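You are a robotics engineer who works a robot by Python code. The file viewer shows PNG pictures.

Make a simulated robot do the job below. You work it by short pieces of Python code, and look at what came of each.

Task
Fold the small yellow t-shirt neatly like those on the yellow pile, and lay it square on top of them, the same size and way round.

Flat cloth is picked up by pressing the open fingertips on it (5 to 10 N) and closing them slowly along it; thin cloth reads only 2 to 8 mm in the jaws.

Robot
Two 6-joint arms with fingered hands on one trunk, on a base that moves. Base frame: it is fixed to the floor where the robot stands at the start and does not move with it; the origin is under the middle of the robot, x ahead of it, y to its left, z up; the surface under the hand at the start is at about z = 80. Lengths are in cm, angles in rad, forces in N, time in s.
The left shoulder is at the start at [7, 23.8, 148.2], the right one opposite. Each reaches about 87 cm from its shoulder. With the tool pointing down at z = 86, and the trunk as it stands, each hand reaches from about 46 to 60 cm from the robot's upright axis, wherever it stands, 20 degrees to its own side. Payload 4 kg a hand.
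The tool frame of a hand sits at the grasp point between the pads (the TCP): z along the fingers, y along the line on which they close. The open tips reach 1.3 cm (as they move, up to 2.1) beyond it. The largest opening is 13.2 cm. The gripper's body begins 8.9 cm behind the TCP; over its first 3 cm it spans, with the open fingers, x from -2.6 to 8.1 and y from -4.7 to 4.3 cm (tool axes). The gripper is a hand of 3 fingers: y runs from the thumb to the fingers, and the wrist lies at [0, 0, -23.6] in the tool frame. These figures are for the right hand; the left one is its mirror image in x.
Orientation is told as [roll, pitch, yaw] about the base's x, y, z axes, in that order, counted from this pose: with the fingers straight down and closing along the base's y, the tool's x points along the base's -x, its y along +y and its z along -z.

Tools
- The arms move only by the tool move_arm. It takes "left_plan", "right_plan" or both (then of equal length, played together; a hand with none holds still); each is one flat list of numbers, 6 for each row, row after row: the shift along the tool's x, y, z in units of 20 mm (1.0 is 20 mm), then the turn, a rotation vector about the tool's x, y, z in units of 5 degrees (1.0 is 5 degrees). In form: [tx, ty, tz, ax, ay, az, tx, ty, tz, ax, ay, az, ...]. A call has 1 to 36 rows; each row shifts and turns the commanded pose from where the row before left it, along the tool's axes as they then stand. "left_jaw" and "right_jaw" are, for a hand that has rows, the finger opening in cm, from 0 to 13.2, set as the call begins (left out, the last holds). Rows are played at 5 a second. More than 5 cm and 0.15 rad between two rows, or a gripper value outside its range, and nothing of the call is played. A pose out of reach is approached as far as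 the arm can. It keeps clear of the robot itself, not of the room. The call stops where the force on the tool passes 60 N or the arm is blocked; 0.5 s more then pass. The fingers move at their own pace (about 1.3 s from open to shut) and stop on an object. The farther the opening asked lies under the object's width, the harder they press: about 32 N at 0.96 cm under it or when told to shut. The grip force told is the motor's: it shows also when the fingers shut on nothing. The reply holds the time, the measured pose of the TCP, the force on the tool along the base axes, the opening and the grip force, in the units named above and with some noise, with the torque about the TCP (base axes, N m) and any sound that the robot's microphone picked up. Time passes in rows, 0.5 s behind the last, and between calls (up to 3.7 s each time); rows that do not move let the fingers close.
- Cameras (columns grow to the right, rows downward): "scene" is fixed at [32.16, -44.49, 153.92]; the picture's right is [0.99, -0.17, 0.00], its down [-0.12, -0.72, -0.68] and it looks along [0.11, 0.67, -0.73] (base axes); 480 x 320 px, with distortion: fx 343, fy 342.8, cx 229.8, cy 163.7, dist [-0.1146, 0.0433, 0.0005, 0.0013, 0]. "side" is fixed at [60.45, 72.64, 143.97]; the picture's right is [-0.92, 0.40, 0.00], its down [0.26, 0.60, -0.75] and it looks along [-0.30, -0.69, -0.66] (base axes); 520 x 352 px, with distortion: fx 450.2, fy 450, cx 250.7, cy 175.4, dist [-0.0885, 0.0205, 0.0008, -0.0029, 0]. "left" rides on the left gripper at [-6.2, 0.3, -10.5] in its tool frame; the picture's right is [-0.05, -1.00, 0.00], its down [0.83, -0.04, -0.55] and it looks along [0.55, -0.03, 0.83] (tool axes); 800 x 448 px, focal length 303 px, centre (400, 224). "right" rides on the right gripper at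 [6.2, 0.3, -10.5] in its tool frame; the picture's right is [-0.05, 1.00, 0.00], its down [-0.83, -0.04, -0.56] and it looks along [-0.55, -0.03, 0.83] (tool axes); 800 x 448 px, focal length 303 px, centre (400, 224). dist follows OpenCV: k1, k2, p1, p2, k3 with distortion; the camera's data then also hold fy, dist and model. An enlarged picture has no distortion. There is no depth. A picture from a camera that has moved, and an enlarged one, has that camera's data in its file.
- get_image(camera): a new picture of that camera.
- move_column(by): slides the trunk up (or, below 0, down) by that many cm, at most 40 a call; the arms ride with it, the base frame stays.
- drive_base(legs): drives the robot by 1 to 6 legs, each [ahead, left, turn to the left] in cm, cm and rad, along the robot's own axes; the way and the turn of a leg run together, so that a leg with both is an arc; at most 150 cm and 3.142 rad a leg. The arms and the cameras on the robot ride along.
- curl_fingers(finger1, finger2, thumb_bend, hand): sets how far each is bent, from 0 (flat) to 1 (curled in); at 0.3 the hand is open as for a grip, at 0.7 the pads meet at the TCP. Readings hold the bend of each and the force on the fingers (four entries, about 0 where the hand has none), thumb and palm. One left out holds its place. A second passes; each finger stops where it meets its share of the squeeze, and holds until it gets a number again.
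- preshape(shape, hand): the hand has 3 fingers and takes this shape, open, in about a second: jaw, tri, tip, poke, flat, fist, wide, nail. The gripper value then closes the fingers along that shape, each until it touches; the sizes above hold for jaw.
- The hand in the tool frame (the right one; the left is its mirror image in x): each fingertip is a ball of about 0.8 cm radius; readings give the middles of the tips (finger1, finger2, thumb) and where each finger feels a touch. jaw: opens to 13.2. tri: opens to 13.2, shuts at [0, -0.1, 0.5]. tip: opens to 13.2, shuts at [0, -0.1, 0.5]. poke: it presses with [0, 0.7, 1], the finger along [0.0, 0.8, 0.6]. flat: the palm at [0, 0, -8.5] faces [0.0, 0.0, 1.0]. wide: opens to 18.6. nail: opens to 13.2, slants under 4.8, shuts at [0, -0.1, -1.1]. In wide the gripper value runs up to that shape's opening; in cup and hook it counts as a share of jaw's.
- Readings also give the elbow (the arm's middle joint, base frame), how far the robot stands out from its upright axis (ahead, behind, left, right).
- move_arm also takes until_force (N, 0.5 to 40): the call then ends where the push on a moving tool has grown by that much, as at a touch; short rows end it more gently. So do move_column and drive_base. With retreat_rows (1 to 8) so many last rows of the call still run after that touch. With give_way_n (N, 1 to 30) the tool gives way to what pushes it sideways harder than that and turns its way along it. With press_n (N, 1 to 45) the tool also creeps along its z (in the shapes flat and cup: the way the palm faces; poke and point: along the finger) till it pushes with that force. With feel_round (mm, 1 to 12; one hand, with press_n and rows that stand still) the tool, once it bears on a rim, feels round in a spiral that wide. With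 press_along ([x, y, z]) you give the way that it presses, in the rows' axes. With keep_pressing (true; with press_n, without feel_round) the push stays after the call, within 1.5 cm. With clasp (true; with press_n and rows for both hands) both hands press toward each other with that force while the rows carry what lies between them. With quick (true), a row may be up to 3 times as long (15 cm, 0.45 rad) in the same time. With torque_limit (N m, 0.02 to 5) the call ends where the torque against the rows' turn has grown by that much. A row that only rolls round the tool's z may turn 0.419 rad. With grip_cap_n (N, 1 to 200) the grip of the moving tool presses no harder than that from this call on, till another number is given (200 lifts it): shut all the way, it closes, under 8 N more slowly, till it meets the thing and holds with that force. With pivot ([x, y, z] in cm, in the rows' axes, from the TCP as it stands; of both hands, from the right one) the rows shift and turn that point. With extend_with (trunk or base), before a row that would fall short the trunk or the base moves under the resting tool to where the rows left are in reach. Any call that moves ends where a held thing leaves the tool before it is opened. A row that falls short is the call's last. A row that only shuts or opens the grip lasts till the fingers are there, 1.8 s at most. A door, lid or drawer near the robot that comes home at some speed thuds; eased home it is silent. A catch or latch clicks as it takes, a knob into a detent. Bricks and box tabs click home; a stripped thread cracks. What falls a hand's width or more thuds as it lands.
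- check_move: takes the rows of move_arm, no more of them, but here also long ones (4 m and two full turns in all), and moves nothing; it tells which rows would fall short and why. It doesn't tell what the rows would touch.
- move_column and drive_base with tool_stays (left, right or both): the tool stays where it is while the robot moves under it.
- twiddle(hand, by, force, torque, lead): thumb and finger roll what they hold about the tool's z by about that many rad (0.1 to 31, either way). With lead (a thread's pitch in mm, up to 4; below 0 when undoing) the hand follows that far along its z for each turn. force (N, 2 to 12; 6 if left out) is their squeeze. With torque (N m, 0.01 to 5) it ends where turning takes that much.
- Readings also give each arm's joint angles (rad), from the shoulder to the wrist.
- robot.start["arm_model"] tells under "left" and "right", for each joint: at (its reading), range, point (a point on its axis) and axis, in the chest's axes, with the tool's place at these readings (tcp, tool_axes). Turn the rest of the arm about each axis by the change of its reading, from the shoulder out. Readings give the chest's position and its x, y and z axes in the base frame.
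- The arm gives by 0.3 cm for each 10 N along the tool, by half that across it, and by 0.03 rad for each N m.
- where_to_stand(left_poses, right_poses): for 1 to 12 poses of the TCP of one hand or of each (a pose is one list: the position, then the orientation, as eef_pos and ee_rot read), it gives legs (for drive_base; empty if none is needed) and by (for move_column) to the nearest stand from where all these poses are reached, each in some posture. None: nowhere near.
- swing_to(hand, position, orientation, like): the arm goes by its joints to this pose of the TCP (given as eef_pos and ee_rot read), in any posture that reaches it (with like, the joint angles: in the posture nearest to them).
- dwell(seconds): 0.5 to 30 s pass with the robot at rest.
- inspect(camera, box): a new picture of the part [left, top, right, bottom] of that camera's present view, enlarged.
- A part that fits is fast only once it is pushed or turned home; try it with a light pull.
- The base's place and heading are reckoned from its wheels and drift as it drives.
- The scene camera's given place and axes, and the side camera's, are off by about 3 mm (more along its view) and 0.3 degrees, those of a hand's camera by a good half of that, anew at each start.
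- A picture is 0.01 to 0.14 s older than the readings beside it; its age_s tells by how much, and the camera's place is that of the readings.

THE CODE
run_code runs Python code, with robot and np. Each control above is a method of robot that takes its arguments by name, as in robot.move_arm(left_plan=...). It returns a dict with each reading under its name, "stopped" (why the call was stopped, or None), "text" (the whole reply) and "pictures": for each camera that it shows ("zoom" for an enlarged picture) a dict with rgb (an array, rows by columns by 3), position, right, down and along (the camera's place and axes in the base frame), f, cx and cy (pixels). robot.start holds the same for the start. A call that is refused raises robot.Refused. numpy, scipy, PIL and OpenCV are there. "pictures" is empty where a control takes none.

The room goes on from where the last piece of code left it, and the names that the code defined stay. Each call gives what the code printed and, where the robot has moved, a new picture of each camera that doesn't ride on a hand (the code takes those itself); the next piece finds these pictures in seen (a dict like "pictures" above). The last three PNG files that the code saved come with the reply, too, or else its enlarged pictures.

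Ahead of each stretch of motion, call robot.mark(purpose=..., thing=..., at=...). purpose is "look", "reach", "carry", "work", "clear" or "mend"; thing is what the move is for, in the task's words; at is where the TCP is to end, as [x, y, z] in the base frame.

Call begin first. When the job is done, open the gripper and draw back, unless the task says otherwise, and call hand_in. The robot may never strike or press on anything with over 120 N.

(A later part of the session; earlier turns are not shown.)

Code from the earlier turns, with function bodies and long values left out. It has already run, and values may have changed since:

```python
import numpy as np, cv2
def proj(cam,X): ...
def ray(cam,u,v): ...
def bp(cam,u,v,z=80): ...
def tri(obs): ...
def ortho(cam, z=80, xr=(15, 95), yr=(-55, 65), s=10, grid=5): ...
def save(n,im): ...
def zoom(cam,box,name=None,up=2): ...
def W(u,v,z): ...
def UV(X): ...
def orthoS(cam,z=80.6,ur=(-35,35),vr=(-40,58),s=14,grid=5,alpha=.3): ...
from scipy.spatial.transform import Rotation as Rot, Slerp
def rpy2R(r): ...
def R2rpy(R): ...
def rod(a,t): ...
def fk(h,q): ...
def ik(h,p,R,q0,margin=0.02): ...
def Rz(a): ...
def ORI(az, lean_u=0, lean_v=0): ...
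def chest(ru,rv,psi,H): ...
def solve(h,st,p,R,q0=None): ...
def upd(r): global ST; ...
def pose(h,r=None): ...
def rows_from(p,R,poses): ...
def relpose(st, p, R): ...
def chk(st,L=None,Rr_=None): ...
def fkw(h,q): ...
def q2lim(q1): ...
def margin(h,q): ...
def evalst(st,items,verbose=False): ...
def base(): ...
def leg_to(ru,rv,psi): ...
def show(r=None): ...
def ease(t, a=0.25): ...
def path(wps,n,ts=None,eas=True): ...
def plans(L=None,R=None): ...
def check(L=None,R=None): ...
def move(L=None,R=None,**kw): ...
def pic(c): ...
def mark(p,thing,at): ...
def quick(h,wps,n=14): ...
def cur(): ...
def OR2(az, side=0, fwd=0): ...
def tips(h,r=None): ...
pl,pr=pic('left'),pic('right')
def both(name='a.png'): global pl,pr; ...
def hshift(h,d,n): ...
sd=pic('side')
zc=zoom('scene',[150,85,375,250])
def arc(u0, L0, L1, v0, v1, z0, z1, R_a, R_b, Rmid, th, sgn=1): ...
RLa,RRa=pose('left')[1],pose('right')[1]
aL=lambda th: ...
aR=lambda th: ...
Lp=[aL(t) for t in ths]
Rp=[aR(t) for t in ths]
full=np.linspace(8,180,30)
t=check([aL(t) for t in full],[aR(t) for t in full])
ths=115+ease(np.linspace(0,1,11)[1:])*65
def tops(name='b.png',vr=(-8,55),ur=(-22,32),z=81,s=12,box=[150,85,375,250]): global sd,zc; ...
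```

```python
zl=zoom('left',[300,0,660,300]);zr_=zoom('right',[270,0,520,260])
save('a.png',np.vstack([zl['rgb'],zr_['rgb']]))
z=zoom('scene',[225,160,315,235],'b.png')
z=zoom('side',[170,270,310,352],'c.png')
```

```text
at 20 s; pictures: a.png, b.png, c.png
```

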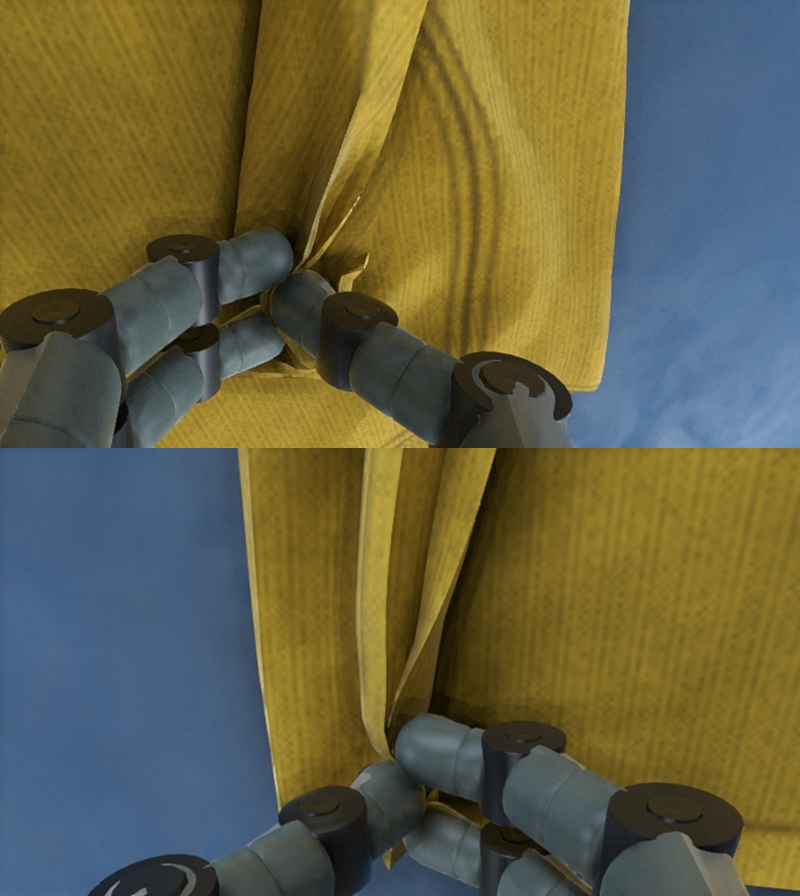

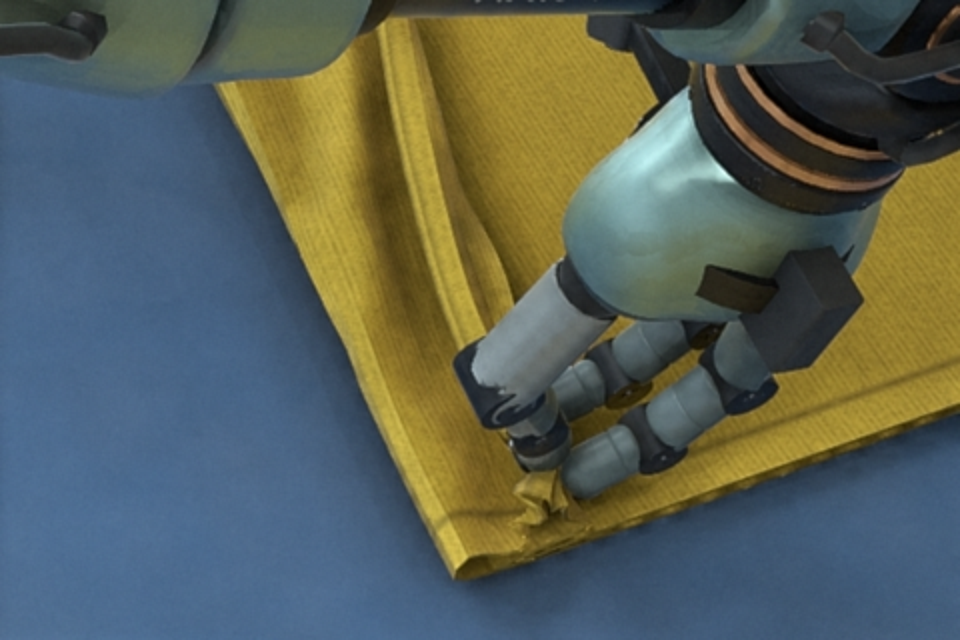

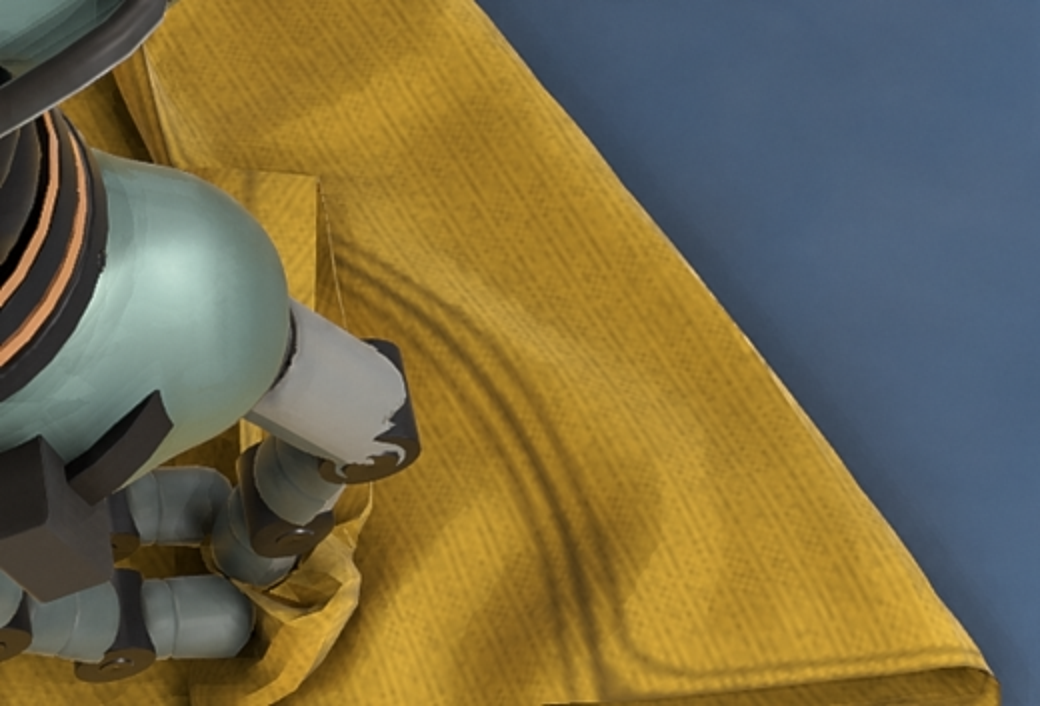

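```python
Lp=path([pose('left'),(W(-4,37.3,88.3),OR2(-5,-12,-8)),(W(-11.3,37.6,93.6),OR2(5,-14,0))],10)
Rp=path([pose('right'),(W(-8.3,2.1,84.6),OR2(0,10,-8))],10)
t=check(Lp,Rp)
if 'short' not in t:
    mark('mend','near fold of the small yellow t-shirt',Lp[-1][0])
    r=move(Lp,Rp);both()
    z=zoom('scene',[170,70,305,170],'b.png')
    tops('c.png')
```

```text
left_plan 10 max step 2.38 0.096
right_plan 10 max step 0.38 0.016
every row is in reach
t 22.7 stopped None
  left [-11.31  37.57  93.6 ] F [1.6, 1.1, 0.6] w 0.06 gf 14.5 ff [0.1, 0.0, 0.0, 0.0, 0.1, 0.0] q [-0.393, 0.038, 0.0, 2.033, 0.269, -1.588, 0.241]
  right [-8.26  2.13 84.59] F [-0.1, 0.3, -0.3] w 0.15 gf 13.9 ff [0.1, 0.0, 0.0, 0.0, 0.1, 0.0] q [0.038, -0.105, 0.0, 1.347, 0.056, -1.548, -0.106]
  base [-43.65  22.61] -7.31 chest z 148.11
at 23 s; pictures: scene, side, a.png, b.png, c.png
```

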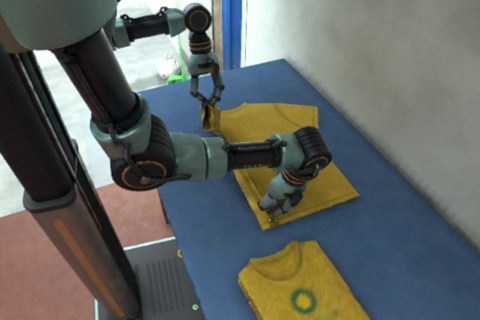

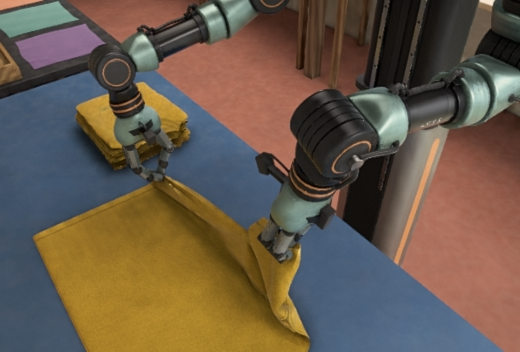

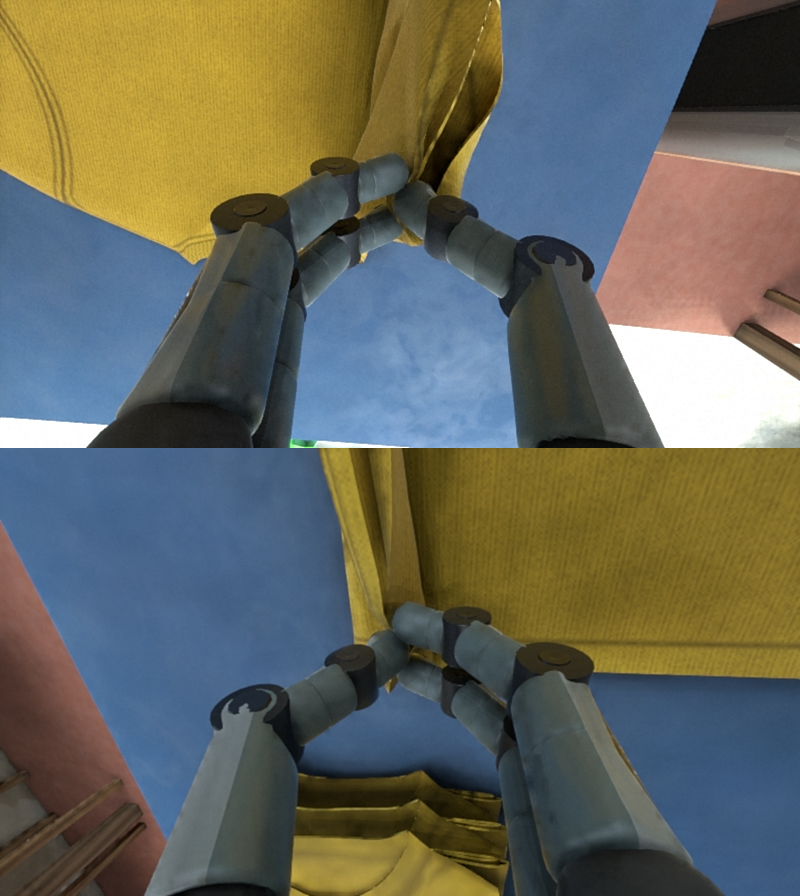

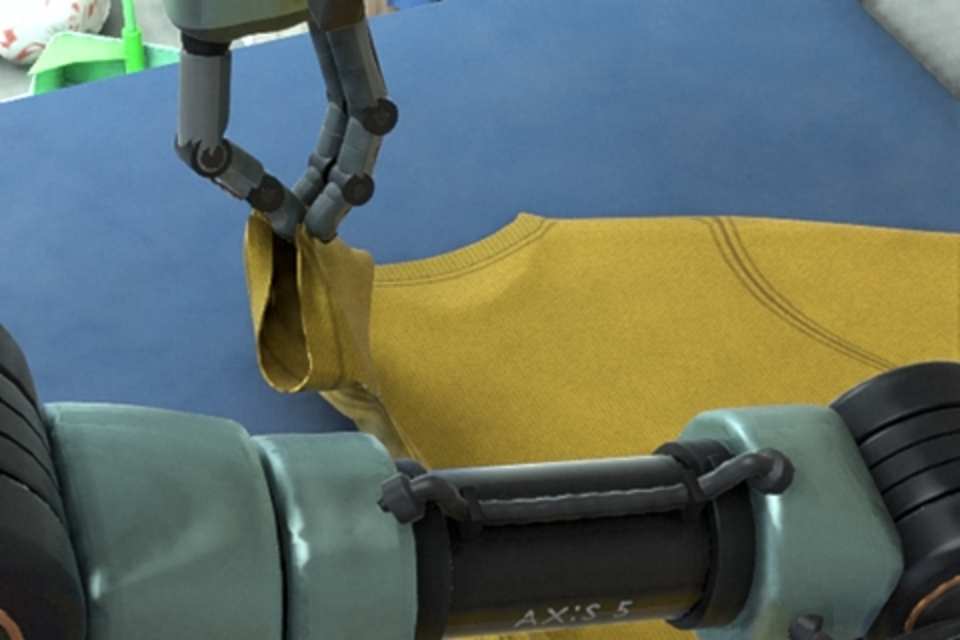

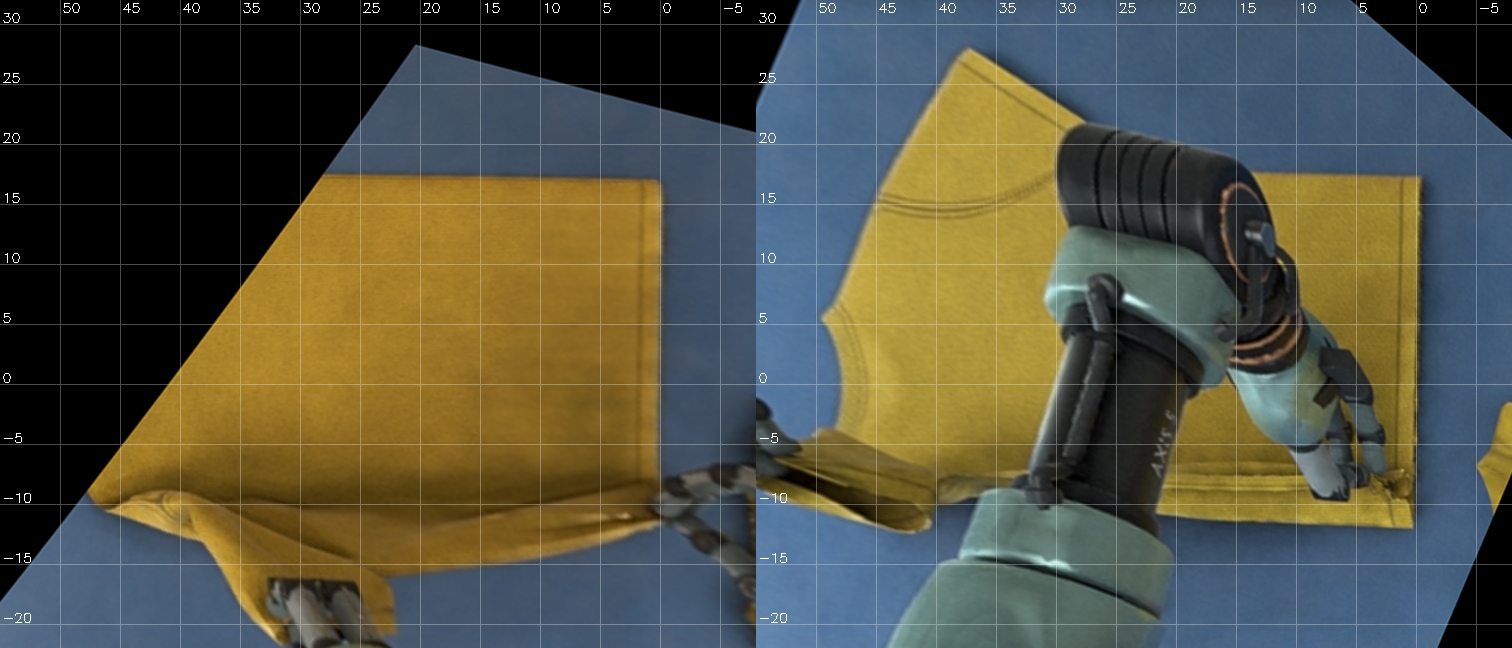

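```python
Lp=path([pose('left'),(W(-7.5,37.5,92),OR2(25,-14,10)),(W(-2.5,37.3,88),OR2(35,-14,15))],8)
Rp=path([pose('right'),(W(-6.3,2.1,84),OR2(0,10,-5))],8)
t=check(Lp,Rp)
if 'short' not in t:
    mark('work','fold the near side of the small yellow t-shirt',W(4.5,37,82.6))
    r=move(Lp,Rp);both()
    z=zoom('scene',[170,70,305,170],'b.png')
    z=zoom('side',[150,240,320,352],'c.png')
```

```text
left_plan 8 max step 2.49 0.103
right_plan 8 max step 0.33 0.009
every row is in reach
t 25.2 stopped None
  left [-2.49 37.28 88.1 ] F [1.3, 0.7, 1.3] w 0.0 gf 14.6 ff [0.0, 0.0, 0.0, 0.0, 0.0, 0.0] q [-0.323, -0.126, 0.0, 1.773, -0.094, -1.086, 0.675]
  right [-6.34  2.14 84.  ] F [-0.3, 0.2, 0.0] w 0.15 gf 14.1 ff [0.0, 0.0, 0.1, 0.0, 0.0, 0.0] q [0.061, -0.105, 0.0, 1.307, 0.058, -1.471, -0.113]
  base [-43.65  22.61] -7.31 chest z 148.11
at 26 s; pictures: scene, side, a.png, b.png, c.png
```

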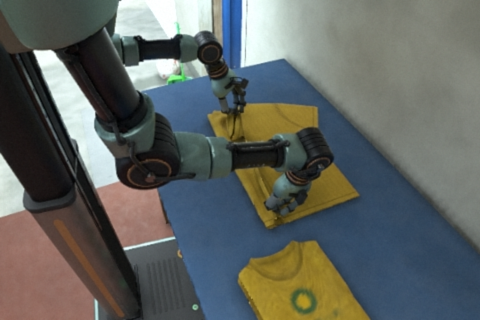

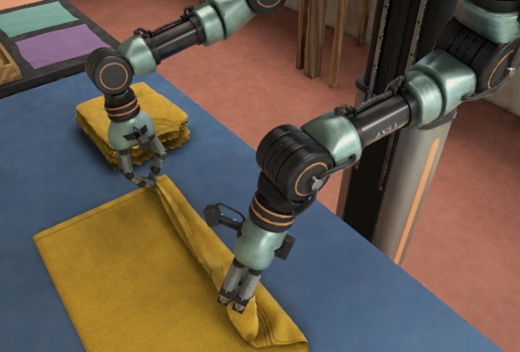

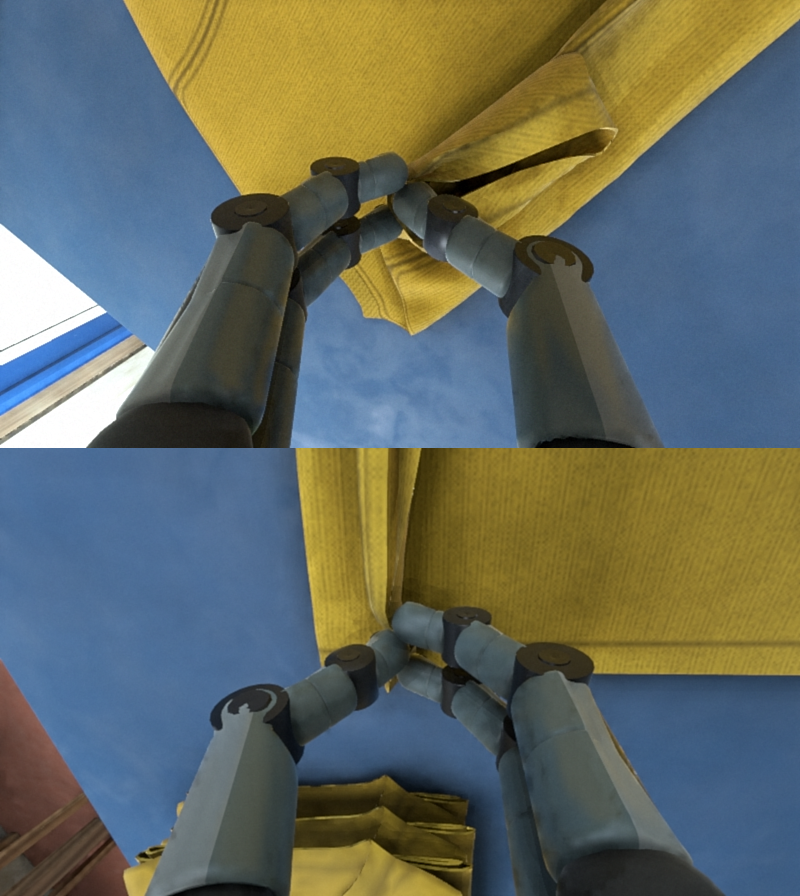

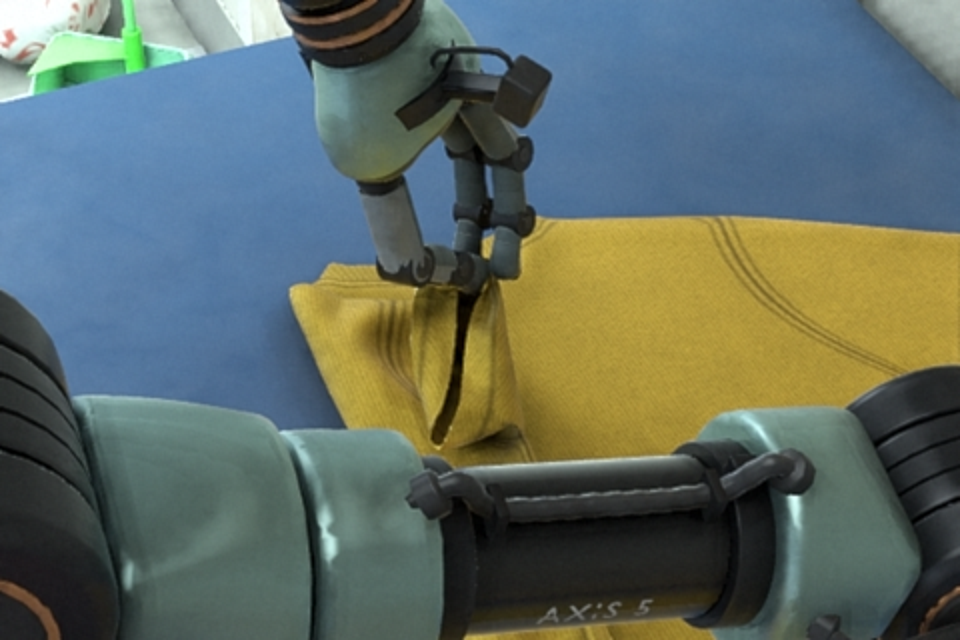

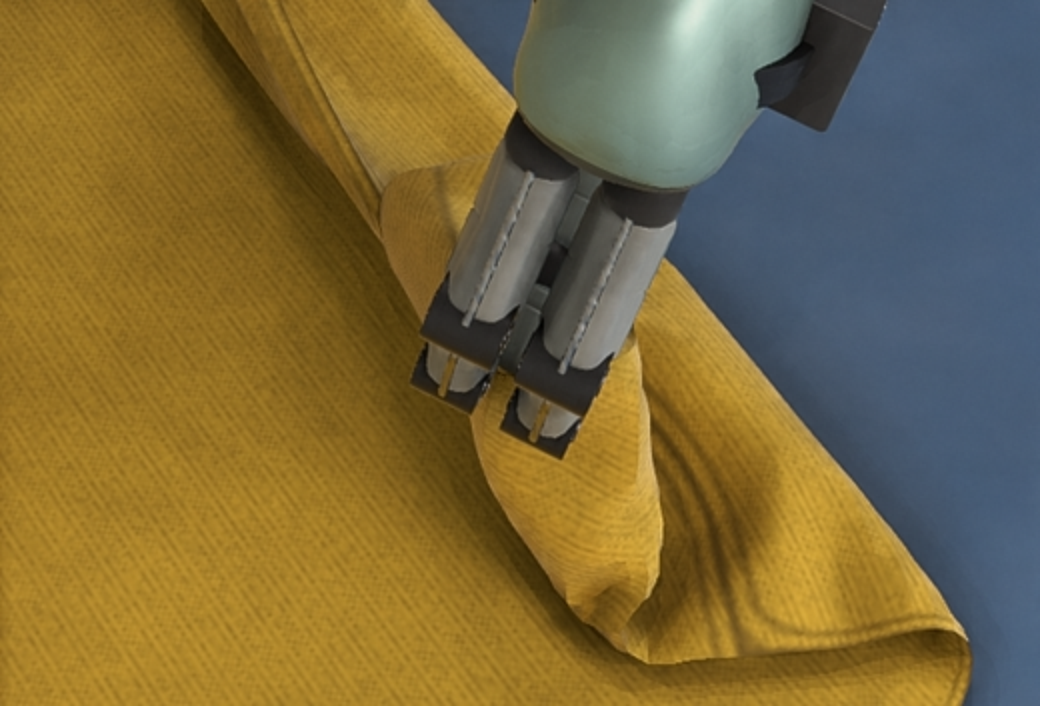

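```python
Lp=path([pose('left'),(W(0.6,37.4,84.4),OR2(10,-10,8)),(W(4.4,37.4,82.7),OR2(-15,-5,3))],9)
Rp=path([pose('right'),(W(-5.2,2.1,82.6),OR2(0,6,0))],9)
t=check(Lp,Rp)
if 'short' not in t:
    r=move(Lp,Rp);both()
    tops()
    save('c.png',np.hstack([orthoS(pl,z=81,ur=(-18,12),vr=(15,50),s=20,grid=2,alpha=.15),orthoS(pr,z=81,ur=(-18,12),vr=(-5,30),s=20,grid=2,alpha=.15)]))
```

```text
left_plan 9 max step 1.4 0.126
right_plan 9 max step 0.25 0.016
every row is in reach
t 28.9 stopped None
  left [ 4.43 37.45 82.6 ] F [1.4, 1.5, 0.6] w 0.0 gf 14.5 ff [0.1, 0.0, 0.0, 0.0, 0.1, 0.0] q [0.164, -0.016, 0.0, 1.155, 0.075, -1.279, -0.155]
  right [-5.18  2.13 82.59] F [-0.3, 0.0, 0.1] w 0.15 gf 14.4 ff [0.1, 0.0, 0.0, 0.1, 0.0, 0.1] q [0.04, -0.136, 0.0, 1.29, -0.031, -1.342, -0.115]
  base [-43.65  22.61] -7.31 chest z 148.11
at 29 s; pictures: scene, side, a.png, b.png, c.png
```

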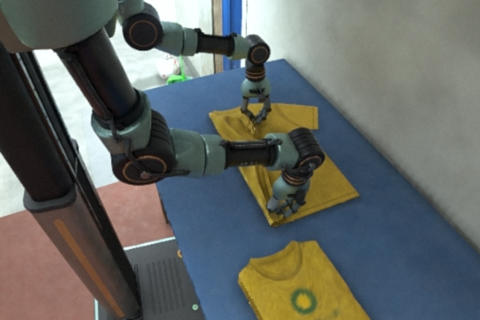

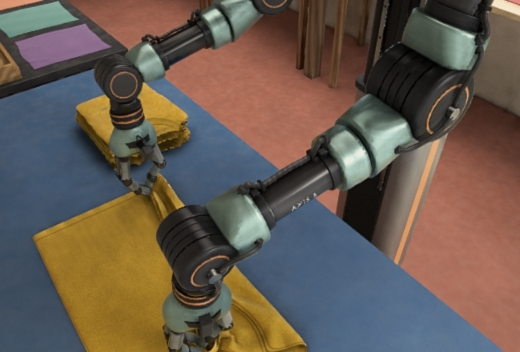

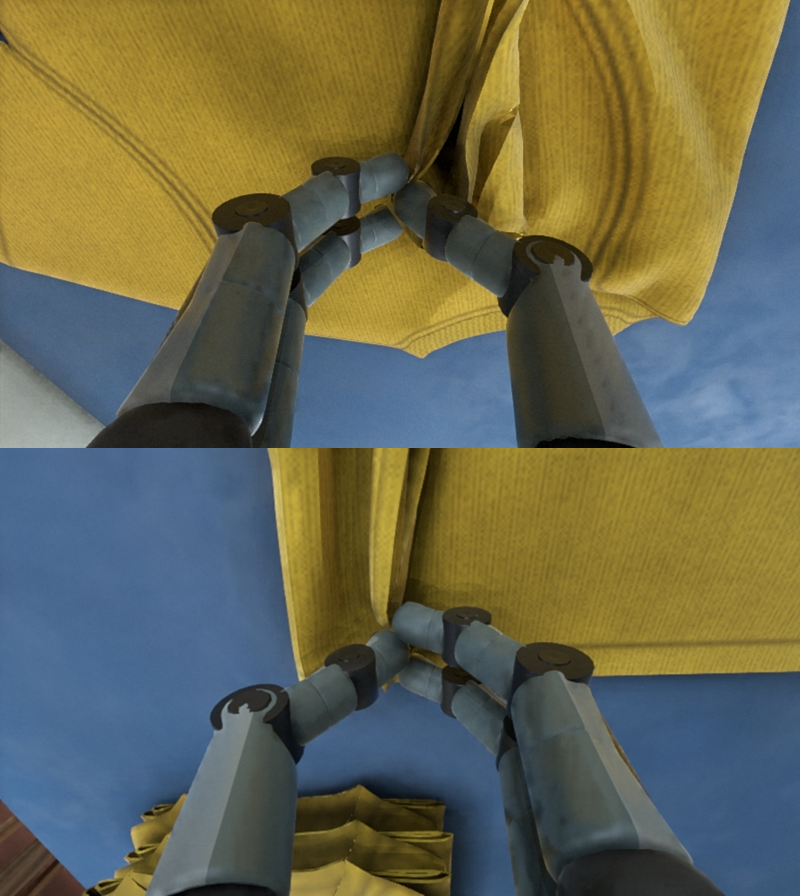

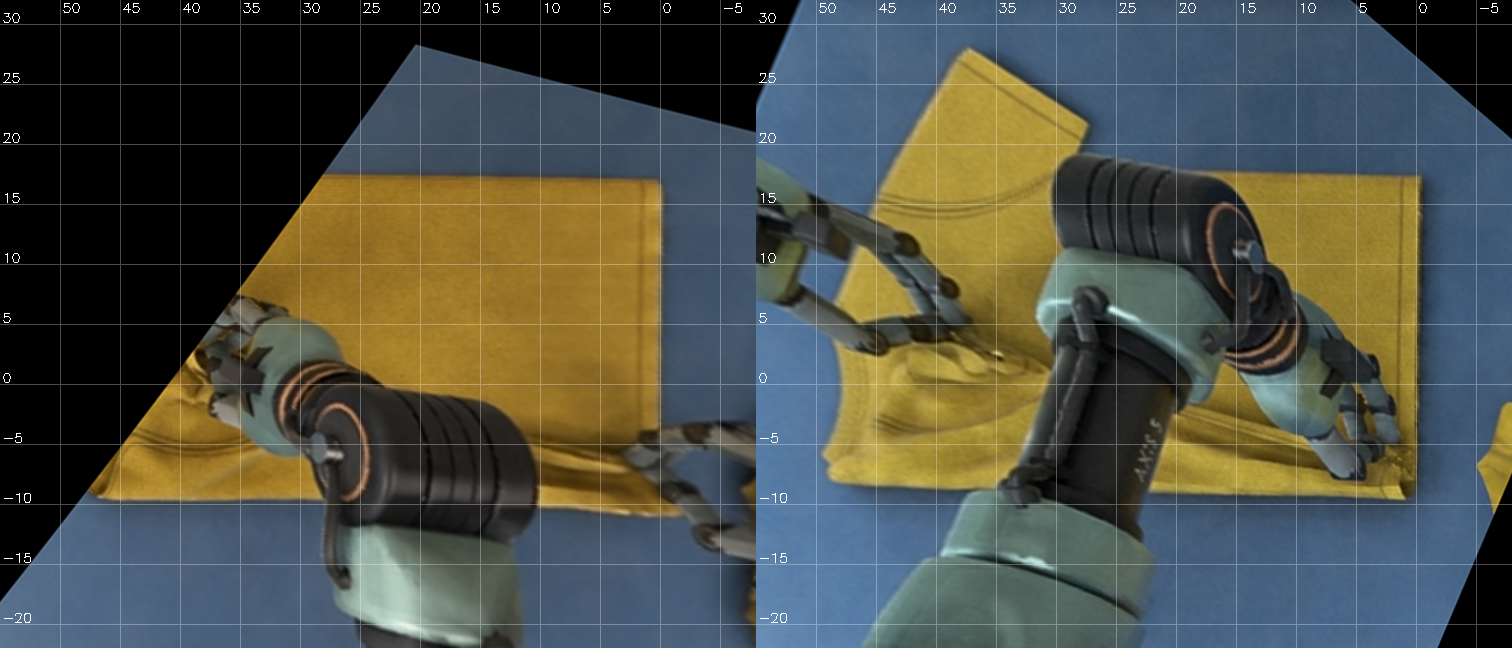

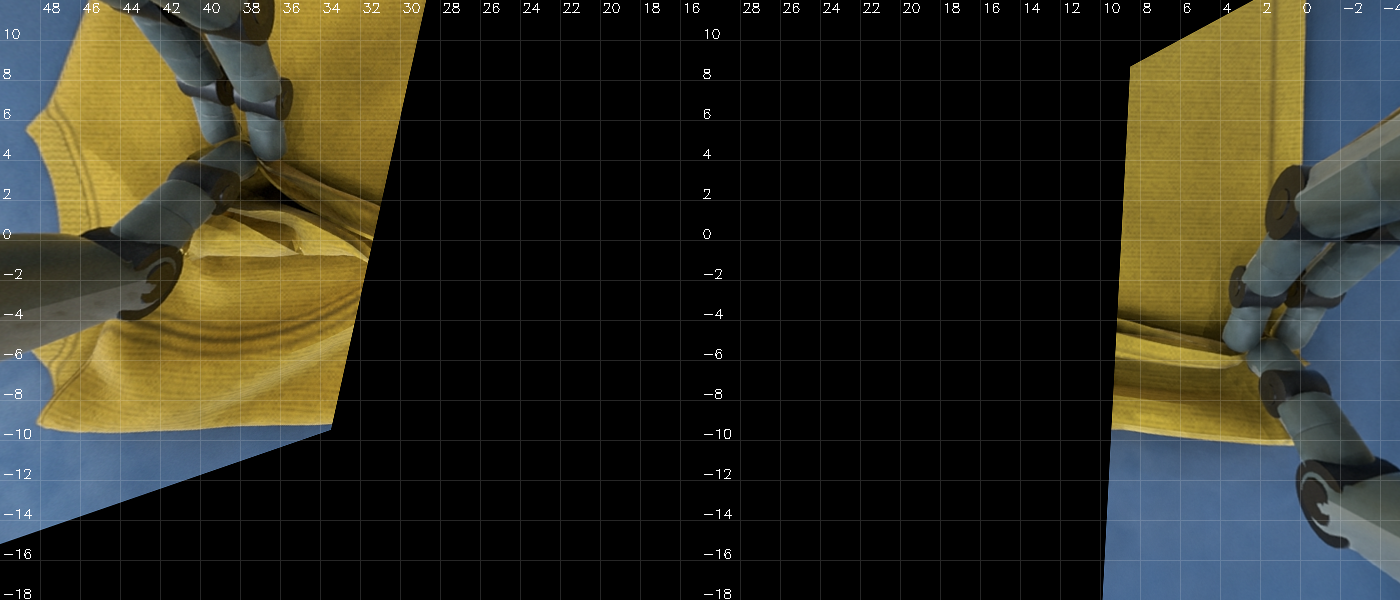

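```python
zl=zoom('left',[330,0,640,280],'a.png')
z=zoom('scene',[200,95,290,155],'b.png')
z=zoom('side',[170,280,310,352],'c.png')
```

```text
at 29 s; pictures: a.png, b.png, c.png
```

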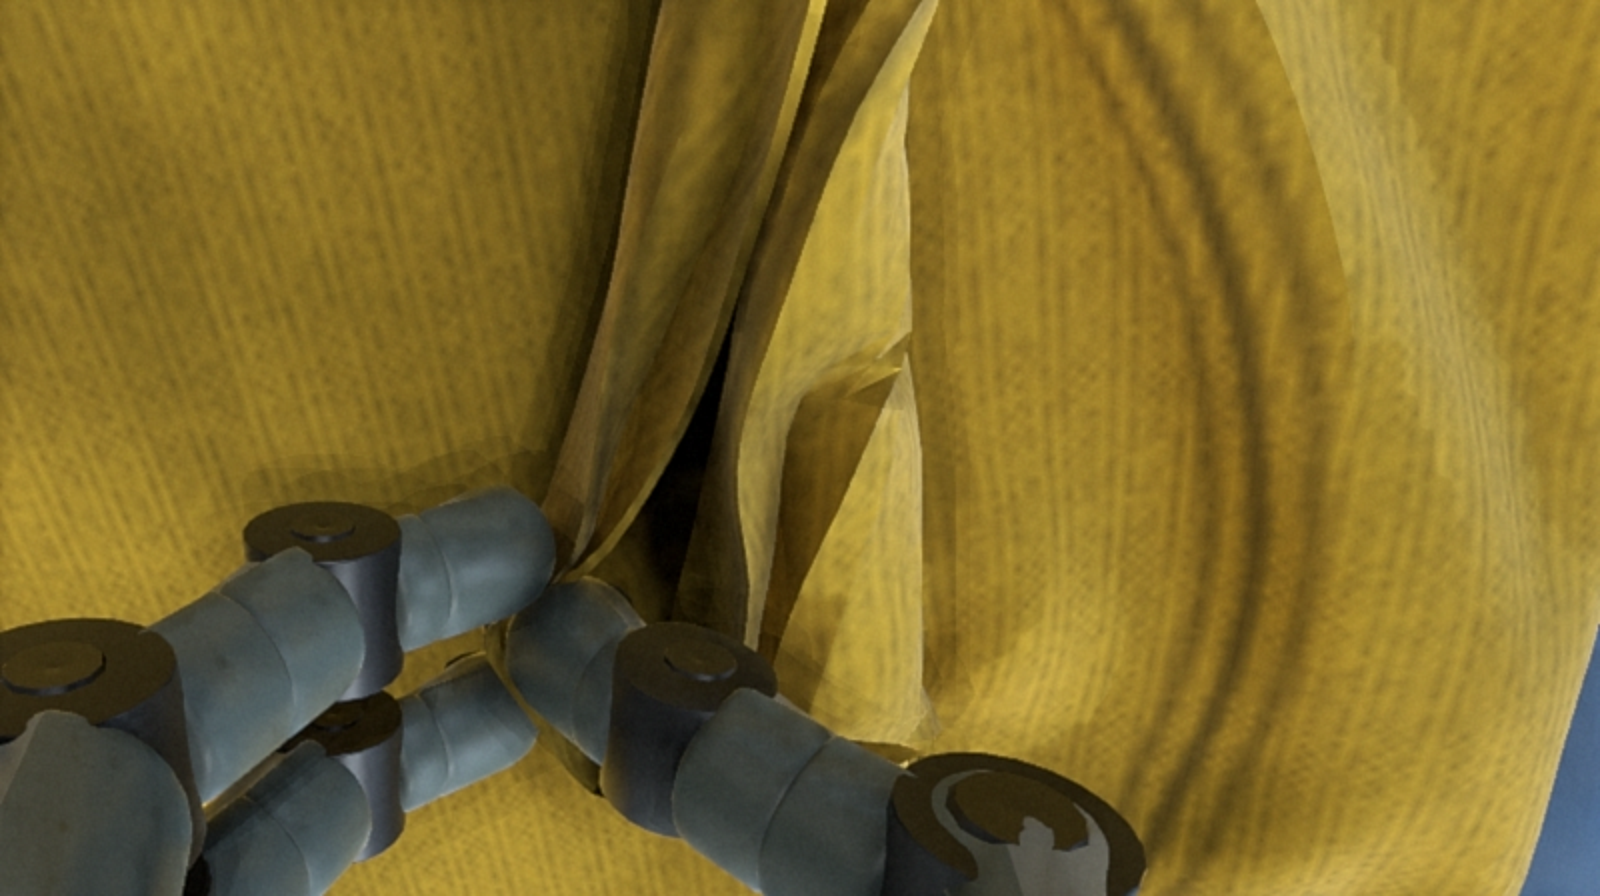

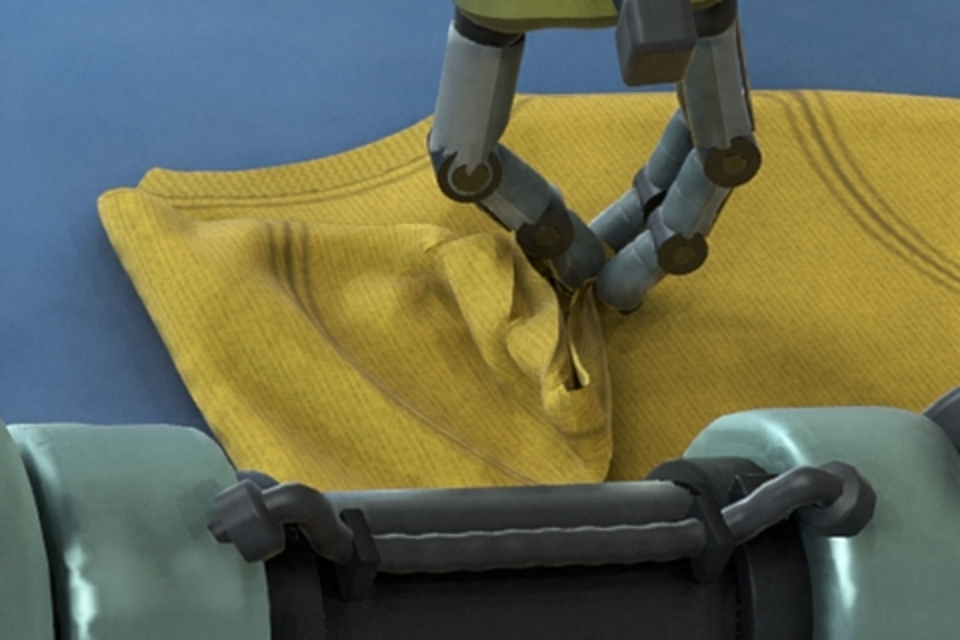

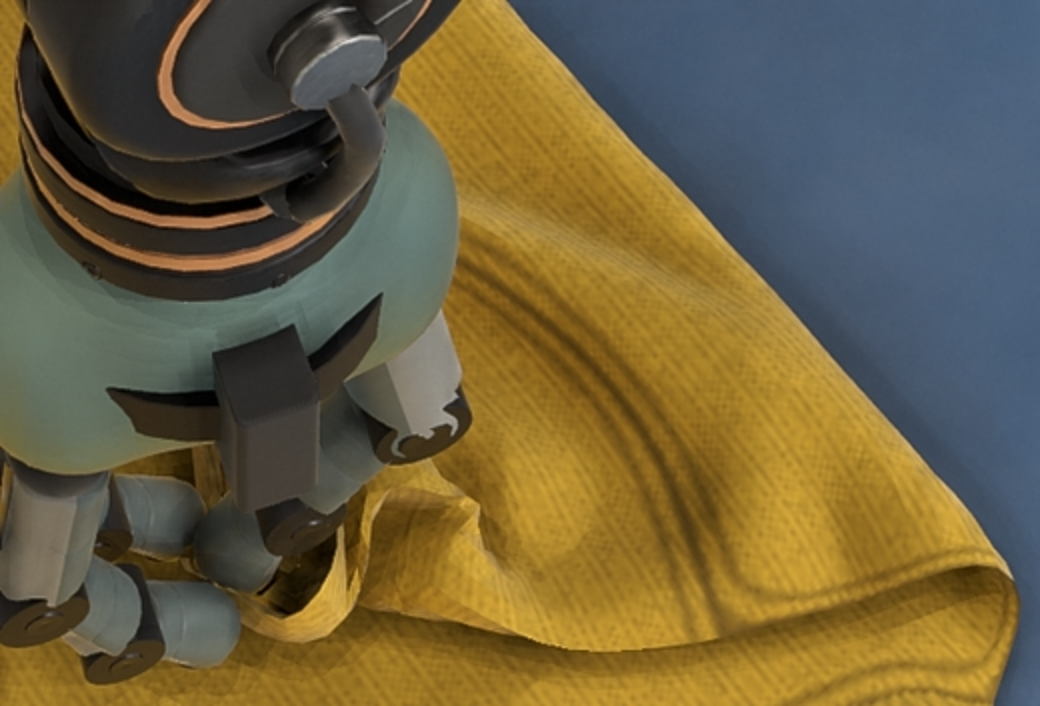

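```python
Lp=path([pose('left'),(W(6.6,37.0,82.6),OR2(-22,-4,-5))],5)
r=move(Lp,None);both()
z=zoom('scene',[200,95,290,155],'b.png')
save('c.png',np.hstack([orthoS(pl,z=81,ur=(-18,12),vr=(15,50),s=20,grid=2,alpha=.15),orthoS(pr,z=81,ur=(-18,12),vr=(-5,30),s=20,grid=2,alpha=.15)]))
```

```text
t 30.4 stopped None
  left [ 6.51 36.99 82.65] F [1.4, 1.6, 0.2] w 0.0 gf 14.0 ff [0.0, 0.1, 0.0, 0.1, 0.0, 0.2] q [0.375, -0.033, 0.0, 0.86, 0.021, -1.335, -0.244]
  right [-5.19  2.11 82.6 ] F [-0.4, 0.1, -0.3] w 0.15 gf 14.6 ff [0.0, 0.0, 0.0, 0.0, 0.0, 0.0] q [0.038, -0.136, 0.0, 1.292, -0.031, -1.342, -0.115]
  base [-43.65  22.61] -7.31 chest z 148.11
at 30 s; pictures: scene, side, a.png, b.png, c.png
```

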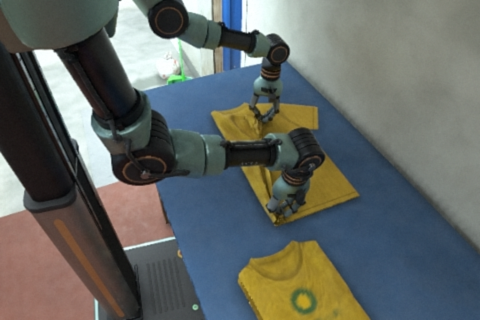

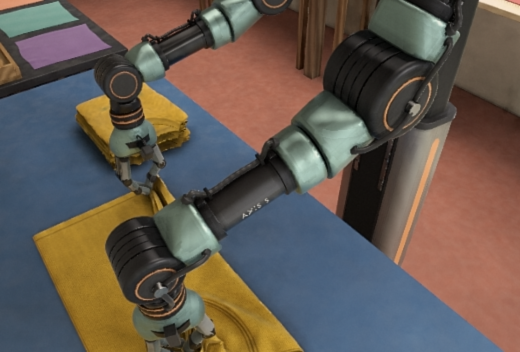

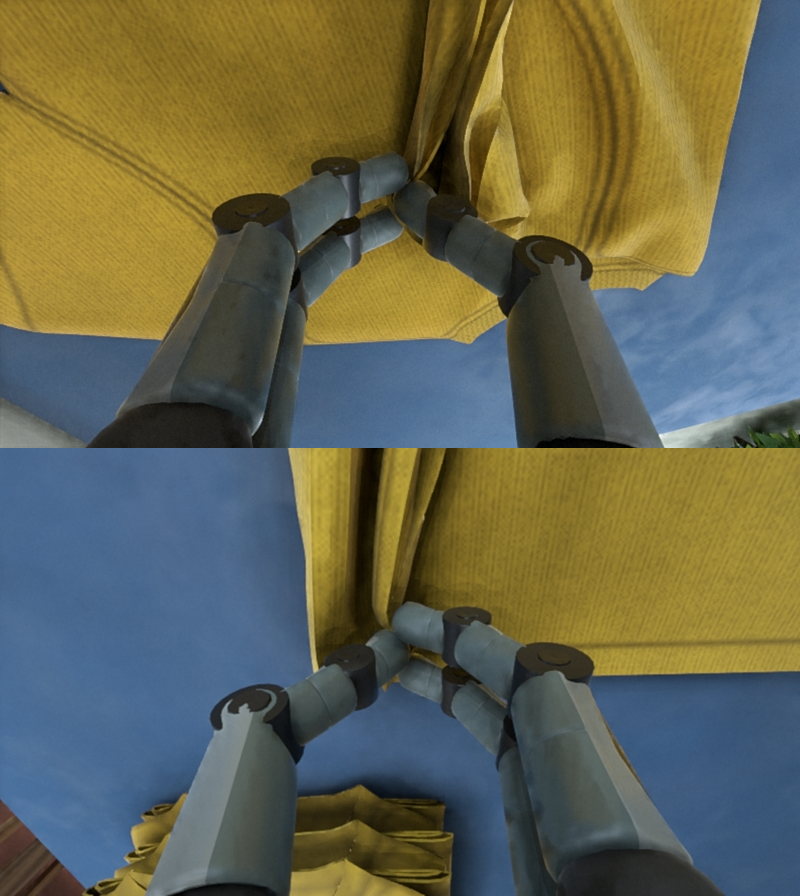

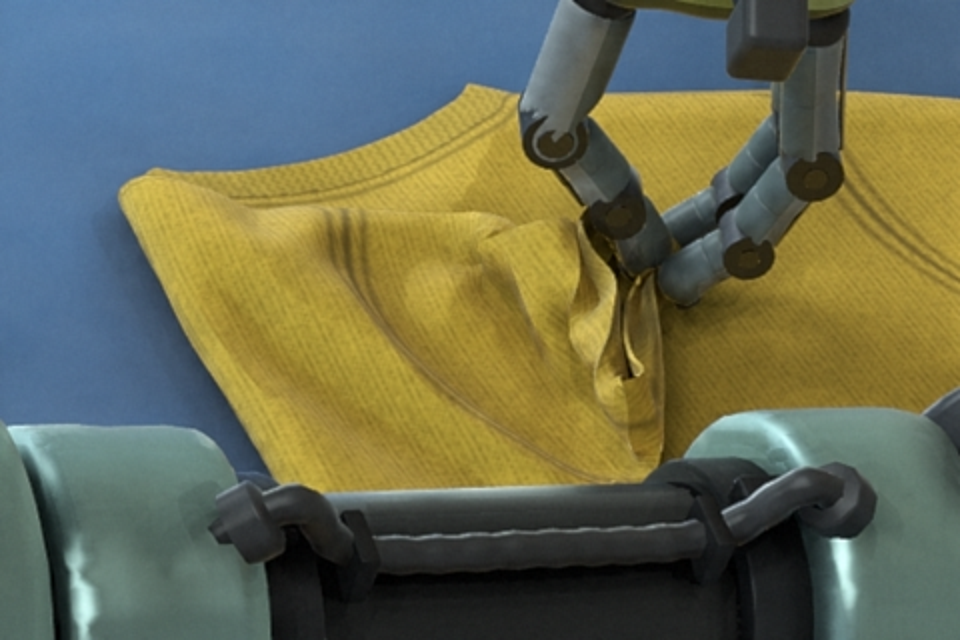

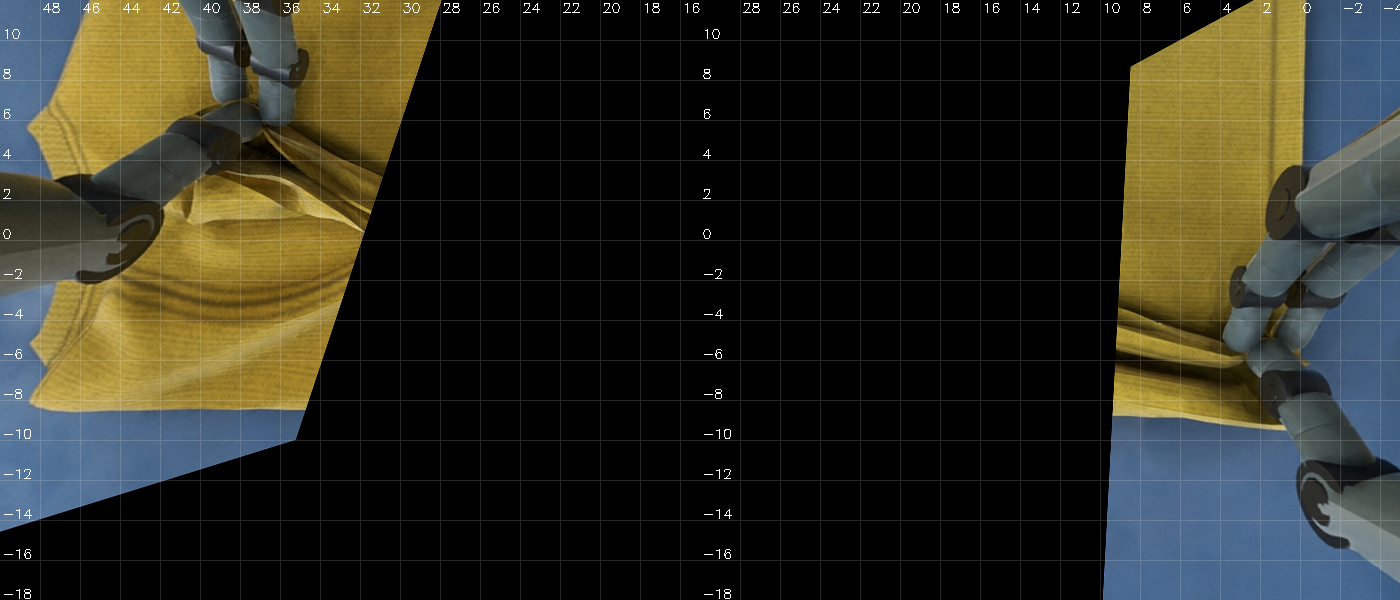

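```python
mark('mend','near fold of the small yellow t-shirt',W(4,37.3,82.5))
Lp=path([pose('left'),(W(4.0,37.3,82.5),OR2(-22,-4,0))],5)
Rp=path([pose('right'),(W(-5.5,2.1,82.5),OR2(0,6,0))],5)
r=move(Lp,Rp);both()
z=zoom('scene',[200,95,290,155],'b.png')
save('c.png',np.hstack([orthoS(pl,z=81,ur=(-18,12),vr=(15,50),s=20,grid=2,alpha=.15),orthoS(pr,z=81,ur=(-18,12),vr=(-5,30),s=20,grid=2,alpha=.15)]))
```

```text
t 31.9 stopped None
  left [ 4.07 37.33 82.48] F [1.8, 2.1, 0.4] w 0.0 gf 14.2 ff [0.1, 0.0, 0.0, 0.0, 0.0, 0.0] q [0.201, -0.03, 0.0, 1.103, 0.037, -1.323, -0.264]
  right [-5.52  2.08 82.54] F [-0.2, 0.5, 0.1] w 0.15 gf 14.3 ff [0.1, 0.1, 0.0, 0.0, 0.0, 0.1] q [0.03, -0.134, 0.0, 1.3, -0.03, -1.342, -0.117]
  base [-43.65  22.61] -7.31 chest z 148.11
at 32 s; pictures: scene, side, a.png, b.png, c.png
```

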